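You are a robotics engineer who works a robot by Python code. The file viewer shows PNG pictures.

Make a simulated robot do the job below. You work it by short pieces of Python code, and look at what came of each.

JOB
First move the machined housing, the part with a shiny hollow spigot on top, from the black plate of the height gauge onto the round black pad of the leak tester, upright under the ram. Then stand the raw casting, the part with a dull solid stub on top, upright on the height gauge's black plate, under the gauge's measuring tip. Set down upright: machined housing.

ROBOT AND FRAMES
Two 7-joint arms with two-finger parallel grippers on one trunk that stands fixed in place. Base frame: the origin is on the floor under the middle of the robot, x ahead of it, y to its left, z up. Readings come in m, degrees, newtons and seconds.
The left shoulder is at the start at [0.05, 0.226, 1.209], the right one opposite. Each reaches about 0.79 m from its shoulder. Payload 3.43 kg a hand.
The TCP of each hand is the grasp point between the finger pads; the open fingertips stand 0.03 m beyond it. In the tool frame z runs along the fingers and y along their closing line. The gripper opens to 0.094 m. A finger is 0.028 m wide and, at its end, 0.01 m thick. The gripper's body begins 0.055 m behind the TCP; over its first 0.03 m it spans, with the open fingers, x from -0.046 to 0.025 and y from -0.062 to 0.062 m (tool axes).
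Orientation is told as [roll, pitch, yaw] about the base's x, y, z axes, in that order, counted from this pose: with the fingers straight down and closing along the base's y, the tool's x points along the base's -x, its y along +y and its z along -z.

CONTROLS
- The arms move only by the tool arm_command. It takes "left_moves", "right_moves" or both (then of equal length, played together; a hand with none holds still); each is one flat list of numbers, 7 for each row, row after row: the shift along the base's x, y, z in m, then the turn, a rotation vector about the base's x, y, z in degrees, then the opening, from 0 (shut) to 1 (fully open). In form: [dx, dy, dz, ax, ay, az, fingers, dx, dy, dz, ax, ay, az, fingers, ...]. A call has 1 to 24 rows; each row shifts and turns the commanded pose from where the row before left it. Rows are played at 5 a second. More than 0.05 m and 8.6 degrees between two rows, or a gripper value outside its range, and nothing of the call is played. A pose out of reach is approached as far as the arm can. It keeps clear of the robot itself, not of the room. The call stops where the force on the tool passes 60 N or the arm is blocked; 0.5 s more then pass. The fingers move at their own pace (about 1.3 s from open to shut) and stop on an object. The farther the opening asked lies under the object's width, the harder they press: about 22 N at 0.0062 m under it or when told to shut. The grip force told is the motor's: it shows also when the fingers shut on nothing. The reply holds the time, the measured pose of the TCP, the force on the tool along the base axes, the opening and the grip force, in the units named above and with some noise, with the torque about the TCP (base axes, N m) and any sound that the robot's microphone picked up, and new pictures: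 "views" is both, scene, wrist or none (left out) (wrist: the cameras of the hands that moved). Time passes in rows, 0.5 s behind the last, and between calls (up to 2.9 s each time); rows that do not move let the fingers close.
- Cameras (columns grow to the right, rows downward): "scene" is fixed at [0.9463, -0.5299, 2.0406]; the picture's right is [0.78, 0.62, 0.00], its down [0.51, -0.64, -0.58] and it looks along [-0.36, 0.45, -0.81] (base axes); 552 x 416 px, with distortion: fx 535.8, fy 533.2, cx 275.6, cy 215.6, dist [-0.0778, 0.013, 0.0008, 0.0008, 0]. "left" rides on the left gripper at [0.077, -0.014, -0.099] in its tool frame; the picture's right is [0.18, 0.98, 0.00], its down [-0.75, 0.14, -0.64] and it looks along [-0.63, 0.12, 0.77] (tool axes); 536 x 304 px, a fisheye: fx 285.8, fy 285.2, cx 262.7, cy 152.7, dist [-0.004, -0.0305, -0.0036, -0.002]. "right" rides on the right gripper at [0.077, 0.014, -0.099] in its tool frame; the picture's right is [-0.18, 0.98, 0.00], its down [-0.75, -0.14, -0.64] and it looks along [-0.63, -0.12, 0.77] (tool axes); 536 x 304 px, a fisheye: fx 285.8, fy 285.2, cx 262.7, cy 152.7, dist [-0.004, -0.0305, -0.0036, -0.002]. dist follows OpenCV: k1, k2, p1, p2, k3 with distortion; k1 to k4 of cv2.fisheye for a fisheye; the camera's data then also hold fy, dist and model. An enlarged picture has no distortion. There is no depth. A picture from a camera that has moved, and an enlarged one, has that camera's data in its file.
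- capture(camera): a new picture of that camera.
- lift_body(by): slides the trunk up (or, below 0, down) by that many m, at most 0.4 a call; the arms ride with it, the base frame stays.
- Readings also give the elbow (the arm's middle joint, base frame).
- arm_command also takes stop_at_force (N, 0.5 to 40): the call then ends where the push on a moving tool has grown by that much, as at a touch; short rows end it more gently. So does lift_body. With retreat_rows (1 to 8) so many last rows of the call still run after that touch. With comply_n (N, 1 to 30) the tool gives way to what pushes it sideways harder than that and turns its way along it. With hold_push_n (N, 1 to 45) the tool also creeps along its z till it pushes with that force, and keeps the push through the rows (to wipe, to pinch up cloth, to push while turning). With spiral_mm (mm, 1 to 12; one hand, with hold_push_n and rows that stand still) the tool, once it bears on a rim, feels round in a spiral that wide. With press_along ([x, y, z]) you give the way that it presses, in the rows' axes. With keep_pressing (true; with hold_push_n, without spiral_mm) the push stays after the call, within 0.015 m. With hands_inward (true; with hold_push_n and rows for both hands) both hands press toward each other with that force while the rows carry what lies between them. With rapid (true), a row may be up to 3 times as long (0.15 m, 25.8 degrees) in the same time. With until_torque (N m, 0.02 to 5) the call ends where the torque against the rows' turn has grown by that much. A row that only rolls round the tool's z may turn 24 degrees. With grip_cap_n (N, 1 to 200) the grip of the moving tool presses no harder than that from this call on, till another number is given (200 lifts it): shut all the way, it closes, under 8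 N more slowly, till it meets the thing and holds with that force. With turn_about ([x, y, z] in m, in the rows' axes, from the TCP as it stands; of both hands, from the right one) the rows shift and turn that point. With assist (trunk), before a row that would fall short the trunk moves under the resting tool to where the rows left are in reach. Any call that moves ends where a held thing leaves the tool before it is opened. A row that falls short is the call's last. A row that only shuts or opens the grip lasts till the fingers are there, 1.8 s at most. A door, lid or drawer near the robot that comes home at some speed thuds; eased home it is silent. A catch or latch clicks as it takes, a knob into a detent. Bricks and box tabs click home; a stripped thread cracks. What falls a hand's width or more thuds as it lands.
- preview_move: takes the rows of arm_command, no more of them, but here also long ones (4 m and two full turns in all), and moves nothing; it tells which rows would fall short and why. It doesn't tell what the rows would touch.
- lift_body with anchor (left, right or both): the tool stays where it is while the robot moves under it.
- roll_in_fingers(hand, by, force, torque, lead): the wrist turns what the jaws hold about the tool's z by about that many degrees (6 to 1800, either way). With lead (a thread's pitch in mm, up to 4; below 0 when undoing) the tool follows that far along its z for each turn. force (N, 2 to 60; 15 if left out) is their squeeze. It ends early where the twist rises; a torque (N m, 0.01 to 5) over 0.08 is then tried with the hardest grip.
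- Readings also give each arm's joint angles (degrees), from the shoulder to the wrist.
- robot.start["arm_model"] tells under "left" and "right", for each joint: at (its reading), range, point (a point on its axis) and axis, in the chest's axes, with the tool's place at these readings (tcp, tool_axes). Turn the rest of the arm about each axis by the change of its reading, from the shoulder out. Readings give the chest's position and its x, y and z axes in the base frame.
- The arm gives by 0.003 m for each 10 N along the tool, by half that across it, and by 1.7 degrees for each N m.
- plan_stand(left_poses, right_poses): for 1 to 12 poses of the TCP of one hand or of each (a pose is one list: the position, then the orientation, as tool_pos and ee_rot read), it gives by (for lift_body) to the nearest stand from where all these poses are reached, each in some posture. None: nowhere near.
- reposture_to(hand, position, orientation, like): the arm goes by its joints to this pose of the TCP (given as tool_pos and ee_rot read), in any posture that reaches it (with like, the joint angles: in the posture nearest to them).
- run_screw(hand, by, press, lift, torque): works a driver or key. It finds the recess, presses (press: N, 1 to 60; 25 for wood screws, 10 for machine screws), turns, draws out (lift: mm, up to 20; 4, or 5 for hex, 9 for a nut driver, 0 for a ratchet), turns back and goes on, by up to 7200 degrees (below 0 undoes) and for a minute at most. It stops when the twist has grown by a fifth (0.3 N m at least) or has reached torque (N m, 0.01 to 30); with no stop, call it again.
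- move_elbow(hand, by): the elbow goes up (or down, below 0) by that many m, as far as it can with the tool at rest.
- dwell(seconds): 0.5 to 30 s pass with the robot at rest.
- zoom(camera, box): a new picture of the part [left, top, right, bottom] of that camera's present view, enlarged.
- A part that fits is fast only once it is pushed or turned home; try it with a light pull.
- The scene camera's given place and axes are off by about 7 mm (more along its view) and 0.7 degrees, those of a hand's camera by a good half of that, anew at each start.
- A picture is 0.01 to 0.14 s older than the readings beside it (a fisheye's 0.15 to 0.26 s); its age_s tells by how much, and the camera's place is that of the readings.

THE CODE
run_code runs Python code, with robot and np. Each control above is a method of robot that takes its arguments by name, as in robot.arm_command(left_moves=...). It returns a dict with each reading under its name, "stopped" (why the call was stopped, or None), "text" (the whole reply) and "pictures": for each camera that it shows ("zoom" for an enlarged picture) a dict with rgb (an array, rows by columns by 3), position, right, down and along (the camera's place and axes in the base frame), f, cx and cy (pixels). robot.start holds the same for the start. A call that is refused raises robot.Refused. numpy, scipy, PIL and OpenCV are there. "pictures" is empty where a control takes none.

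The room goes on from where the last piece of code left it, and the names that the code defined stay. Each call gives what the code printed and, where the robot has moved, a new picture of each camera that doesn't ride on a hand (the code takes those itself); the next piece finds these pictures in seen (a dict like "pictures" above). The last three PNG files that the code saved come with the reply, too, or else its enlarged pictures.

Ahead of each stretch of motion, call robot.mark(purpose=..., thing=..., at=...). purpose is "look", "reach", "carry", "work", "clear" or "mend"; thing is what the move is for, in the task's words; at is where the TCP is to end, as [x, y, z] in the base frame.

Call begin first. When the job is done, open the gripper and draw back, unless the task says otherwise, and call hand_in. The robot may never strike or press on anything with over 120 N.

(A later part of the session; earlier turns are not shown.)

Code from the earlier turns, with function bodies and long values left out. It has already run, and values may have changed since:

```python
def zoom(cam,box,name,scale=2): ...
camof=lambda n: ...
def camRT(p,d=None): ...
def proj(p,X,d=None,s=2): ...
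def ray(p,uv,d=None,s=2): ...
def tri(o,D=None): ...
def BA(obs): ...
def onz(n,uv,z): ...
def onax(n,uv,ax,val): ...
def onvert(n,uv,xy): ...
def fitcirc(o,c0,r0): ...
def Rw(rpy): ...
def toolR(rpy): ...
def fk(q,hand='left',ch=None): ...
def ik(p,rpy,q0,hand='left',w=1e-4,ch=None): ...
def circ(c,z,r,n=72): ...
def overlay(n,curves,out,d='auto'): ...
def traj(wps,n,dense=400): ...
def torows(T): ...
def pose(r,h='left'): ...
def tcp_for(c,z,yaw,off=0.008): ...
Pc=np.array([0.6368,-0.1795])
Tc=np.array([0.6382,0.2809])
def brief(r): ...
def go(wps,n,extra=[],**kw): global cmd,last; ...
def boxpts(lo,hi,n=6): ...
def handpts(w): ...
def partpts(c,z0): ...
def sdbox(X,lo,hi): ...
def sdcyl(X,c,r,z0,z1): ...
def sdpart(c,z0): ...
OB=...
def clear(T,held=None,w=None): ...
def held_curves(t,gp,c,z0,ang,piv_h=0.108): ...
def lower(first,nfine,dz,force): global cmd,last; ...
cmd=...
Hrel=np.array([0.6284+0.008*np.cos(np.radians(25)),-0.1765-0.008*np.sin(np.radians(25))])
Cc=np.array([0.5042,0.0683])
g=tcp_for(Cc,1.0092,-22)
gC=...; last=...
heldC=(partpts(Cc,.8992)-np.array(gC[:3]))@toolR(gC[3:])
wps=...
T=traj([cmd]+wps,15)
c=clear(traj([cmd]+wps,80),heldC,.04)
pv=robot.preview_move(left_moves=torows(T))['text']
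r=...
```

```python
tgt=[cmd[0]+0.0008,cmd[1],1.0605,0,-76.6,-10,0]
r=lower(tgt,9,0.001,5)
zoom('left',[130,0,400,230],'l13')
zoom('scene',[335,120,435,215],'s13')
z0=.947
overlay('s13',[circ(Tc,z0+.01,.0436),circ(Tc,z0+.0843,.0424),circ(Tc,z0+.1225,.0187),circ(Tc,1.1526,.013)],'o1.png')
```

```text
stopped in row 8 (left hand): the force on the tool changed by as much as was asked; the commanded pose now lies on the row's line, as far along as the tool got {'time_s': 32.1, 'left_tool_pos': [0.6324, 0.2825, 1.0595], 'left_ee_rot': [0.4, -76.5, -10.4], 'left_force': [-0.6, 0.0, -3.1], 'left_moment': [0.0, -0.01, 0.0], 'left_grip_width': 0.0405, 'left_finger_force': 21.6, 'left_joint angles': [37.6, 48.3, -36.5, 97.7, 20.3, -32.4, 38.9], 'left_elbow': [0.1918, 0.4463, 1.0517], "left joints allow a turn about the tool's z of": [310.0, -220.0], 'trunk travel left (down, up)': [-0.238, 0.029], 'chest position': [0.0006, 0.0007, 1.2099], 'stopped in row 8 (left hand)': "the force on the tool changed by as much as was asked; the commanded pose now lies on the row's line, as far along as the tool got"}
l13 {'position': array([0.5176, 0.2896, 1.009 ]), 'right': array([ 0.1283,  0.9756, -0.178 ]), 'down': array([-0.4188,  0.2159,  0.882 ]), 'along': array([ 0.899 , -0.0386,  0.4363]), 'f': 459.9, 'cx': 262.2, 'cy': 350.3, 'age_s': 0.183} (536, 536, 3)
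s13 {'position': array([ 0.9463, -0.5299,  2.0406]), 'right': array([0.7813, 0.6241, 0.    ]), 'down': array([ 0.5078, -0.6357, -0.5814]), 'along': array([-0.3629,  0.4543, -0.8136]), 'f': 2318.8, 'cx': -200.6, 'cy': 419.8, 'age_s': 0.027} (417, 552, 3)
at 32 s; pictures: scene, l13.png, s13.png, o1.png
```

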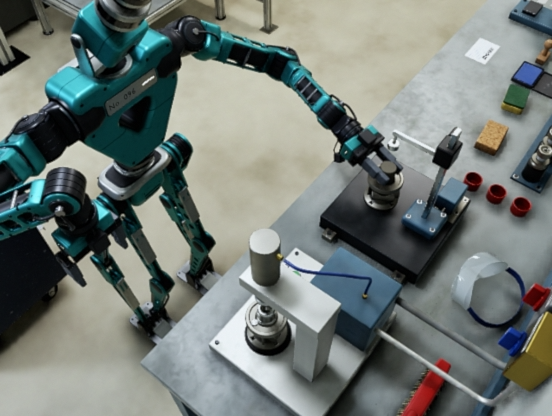

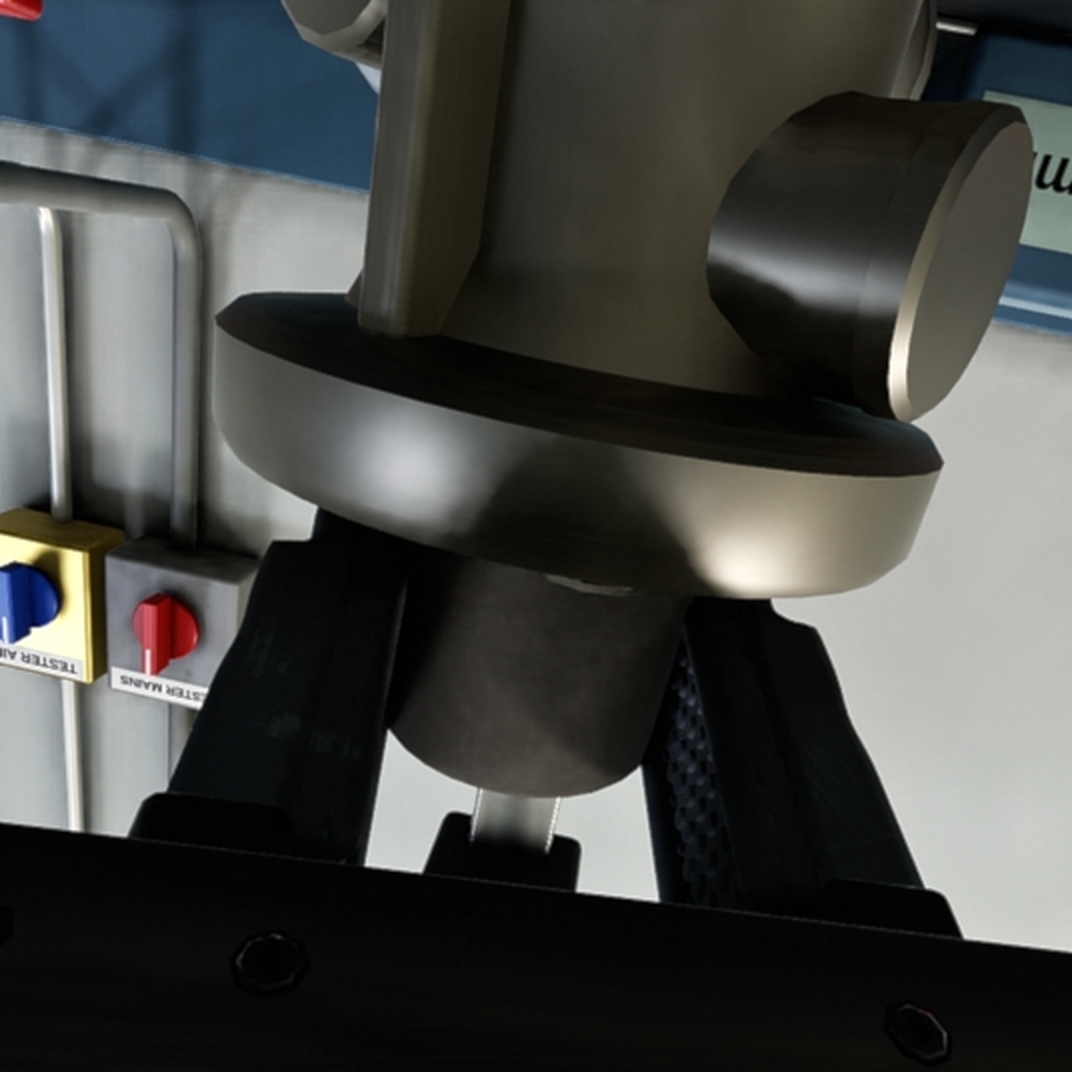

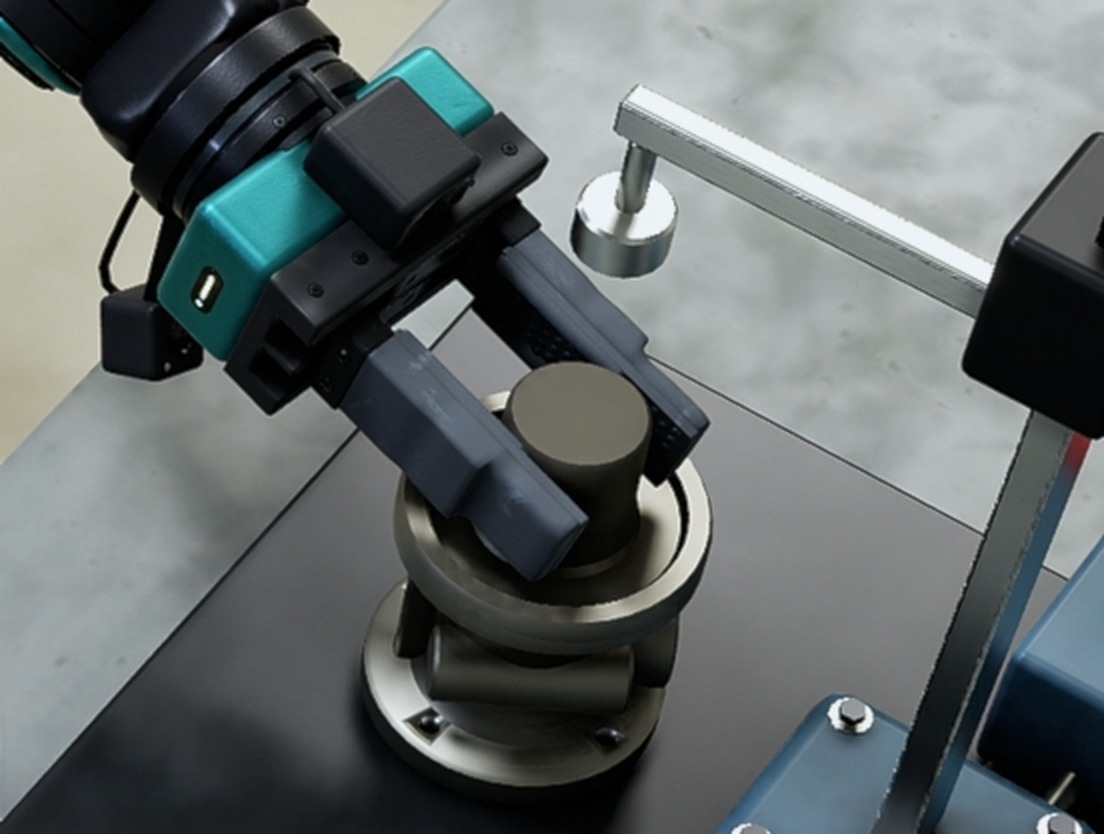

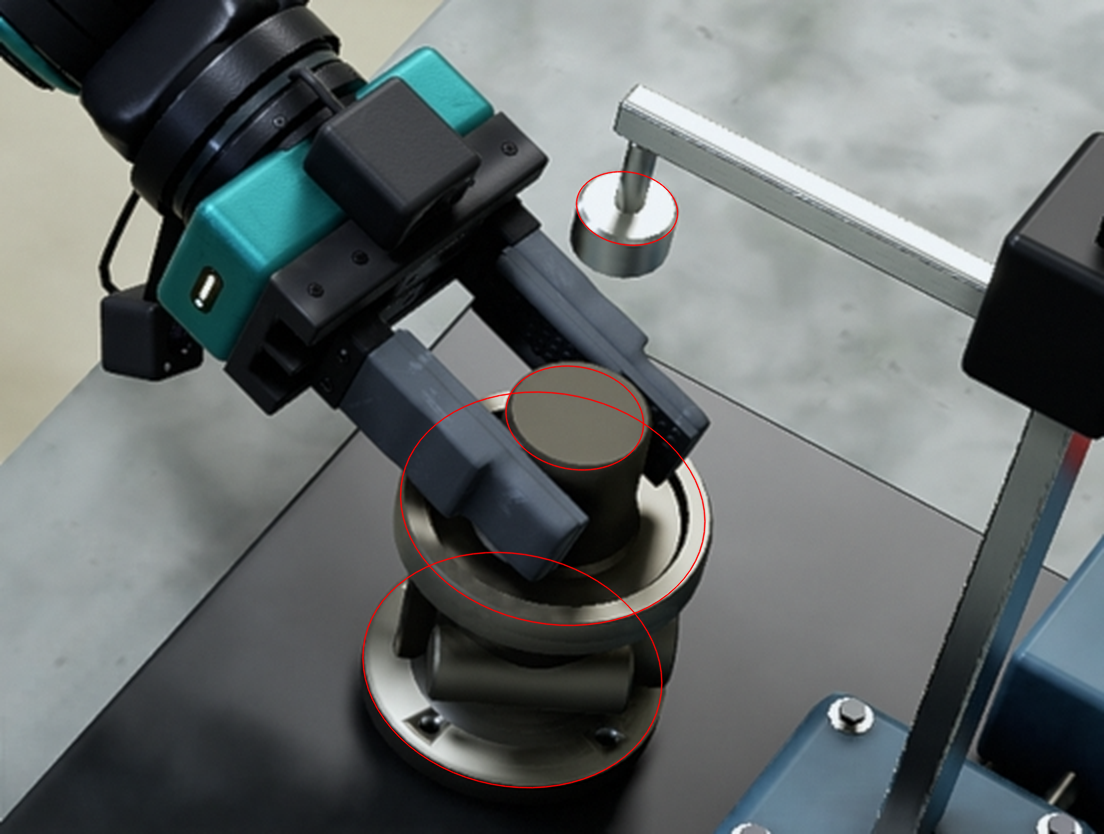

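```python
c0=[tgt[0],tgt[1],1.0593,0,-76.6,-10,0.75]
end=tcp_for(Tc,1.095,-10,0.19)+[1]
Tb=traj([c0,tcp_for(Tc,1.072,-10,0.08)+[0.9],end],8)
OB['casting']=sdpart(Tc,.948); print(clear(Tb))
robot.mark(purpose='clear',thing='raw casting',at=[float(x) for x in end[:3]])
last=robot.arm_command(left_moves=[0,0,0,0,0,0,0.75]+torows(Tb)); cmd=list(Tb[-1]); brief(last)
zoom('left',[150,0,380,200],'l14')
zoom('scene',[335,120,435,215],'s14')
zoom('scene',[200,200,400,400],'s15')
```

```text
{'table': 0.074, 'plate': 0.034, 'tip': 0.039, 'gbase': 0.062, 'tbase': 0.216, 'box': 0.192, 'ram': 0.383, 'beam': 0.376, 'button': 0.264, 'housing': 0.362, 'casting': 0.005}
None {'time_s': 35.3, 'left_tool_pos': [0.4512, 0.3136, 1.0962], 'left_ee_rot': [-0.3, -75.2, -9.7], 'left_force': [0.2, 0.9, 0.4], 'left_moment': [-0.02, -0.02, 0.01], 'left_grip_width': 0.0929, 'left_finger_force': 0.0, 'left_joint angles': [-31.8, 78.5, 20.6, 136.3, 10.5, -33.9, 68.8], 'left_elbow': [0.0374, 0.5251, 1.1542], "left joints allow a turn about the tool's z of": [250.0, -200.0], 'trunk travel left (down, up)': [-0.237, 0.029], 'chest position': [-0.0005, -0.0002, 1.2099]}
l14 {'position': array([0.3349, 0.3202, 1.0459]), 'right': array([ 0.1257,  0.9756, -0.1799]), 'down': array([-0.3975,  0.2157,  0.8919]), 'along': array([ 0.909 , -0.0406,  0.4148]), 'f': 556.8, 'cx': 261.6, 'cy': 397.2, 'age_s': 0.178} (536, 536, 3)
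s14 {'position': array([ 0.9463, -0.5299,  2.0406]), 'right': array([0.7813, 0.6241, 0.    ]), 'down': array([ 0.5078, -0.6357, -0.5814]), 'along': array([-0.3629,  0.4543, -0.8136]), 'f': 2318.8, 'cx': -200.6, 'cy': 419.8, 'age_s': 0.023} (417, 552, 3)
s15 {'position': array([ 0.9463, -0.5299,  2.0406]), 'right': array([0.7813, 0.6241, 0.    ]), 'down': array([ 0.5078, -0.6357, -0.5814]), 'along': array([-0.3629,  0.4543, -0.8136]), 'f': 1099.3, 'cx': 225.2, 'cy': 32.2, 'age_s': 0.023} (417, 552, 3)
at 35 s; pictures: scene, l14.png, s14.png, s15.png
```

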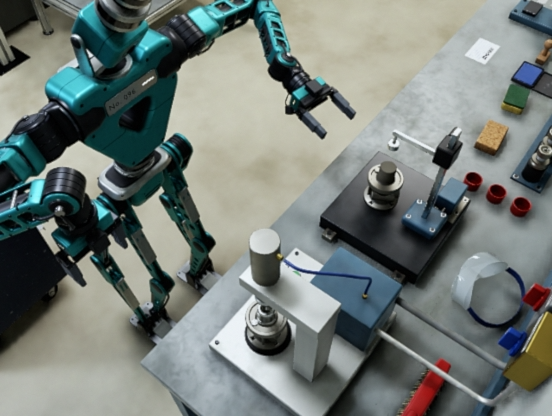

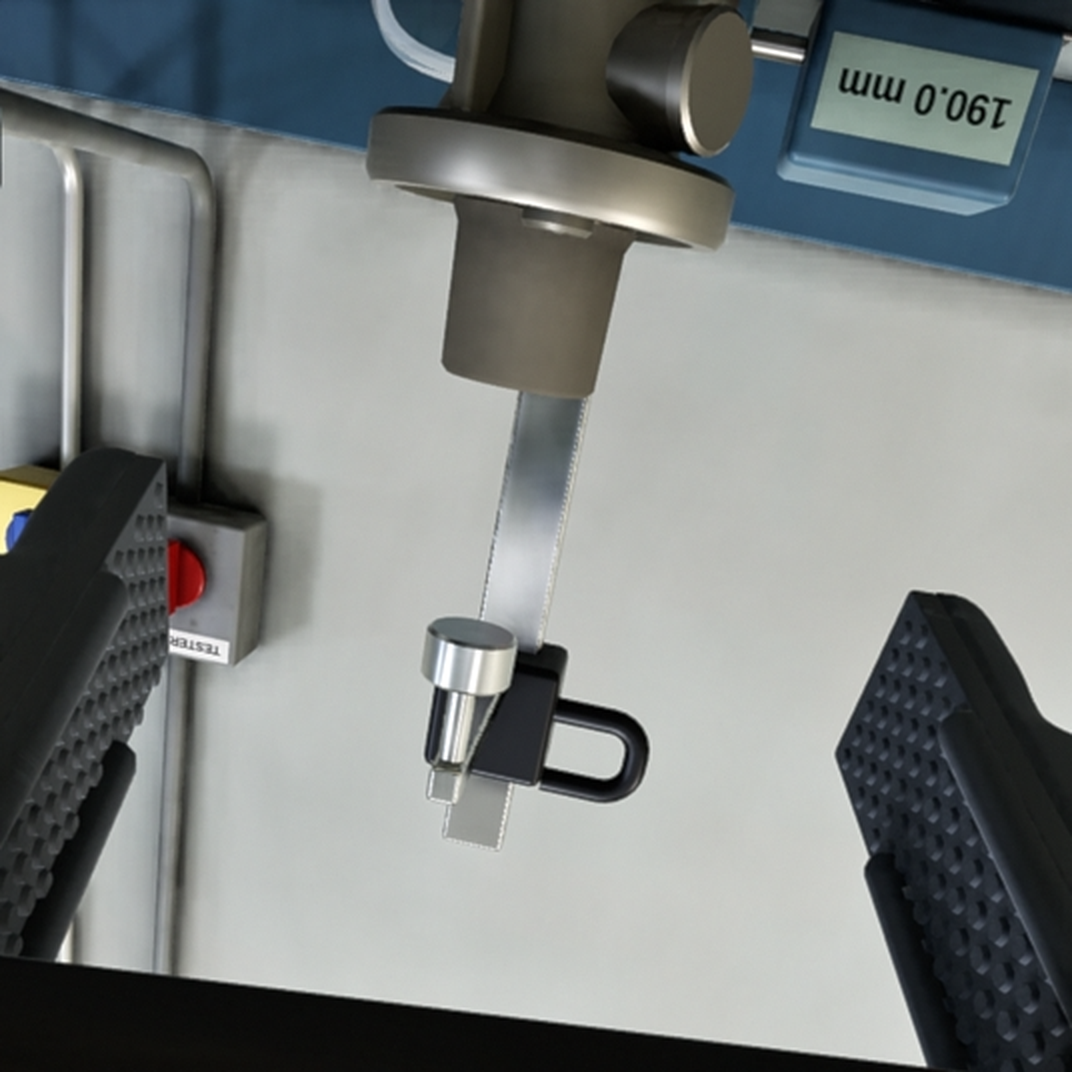

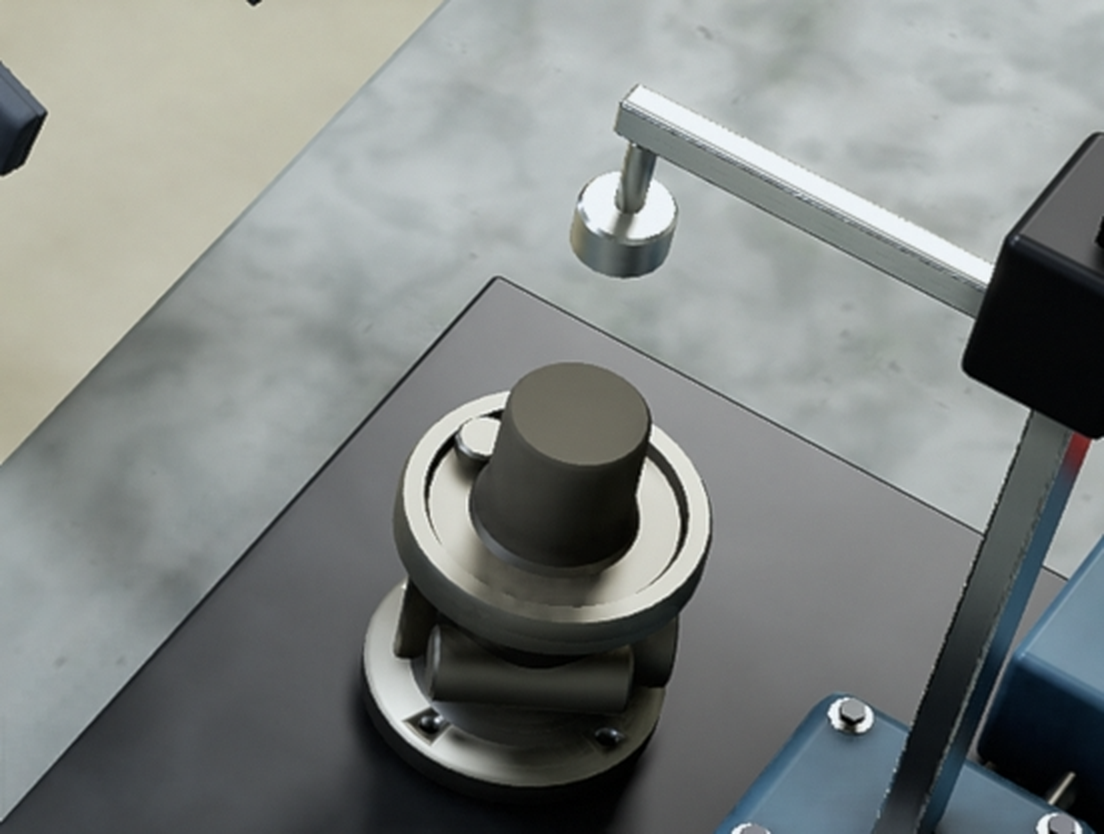

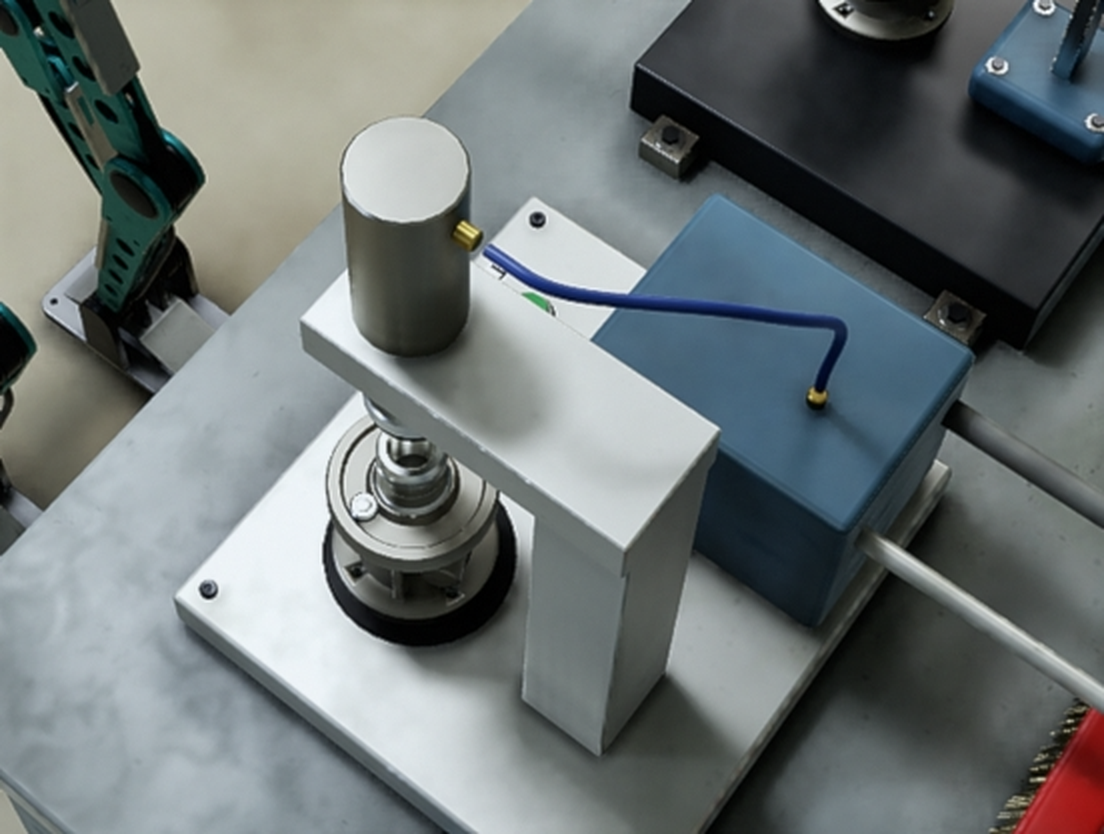

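Request:
hand_in()

```text
Handed in.
```

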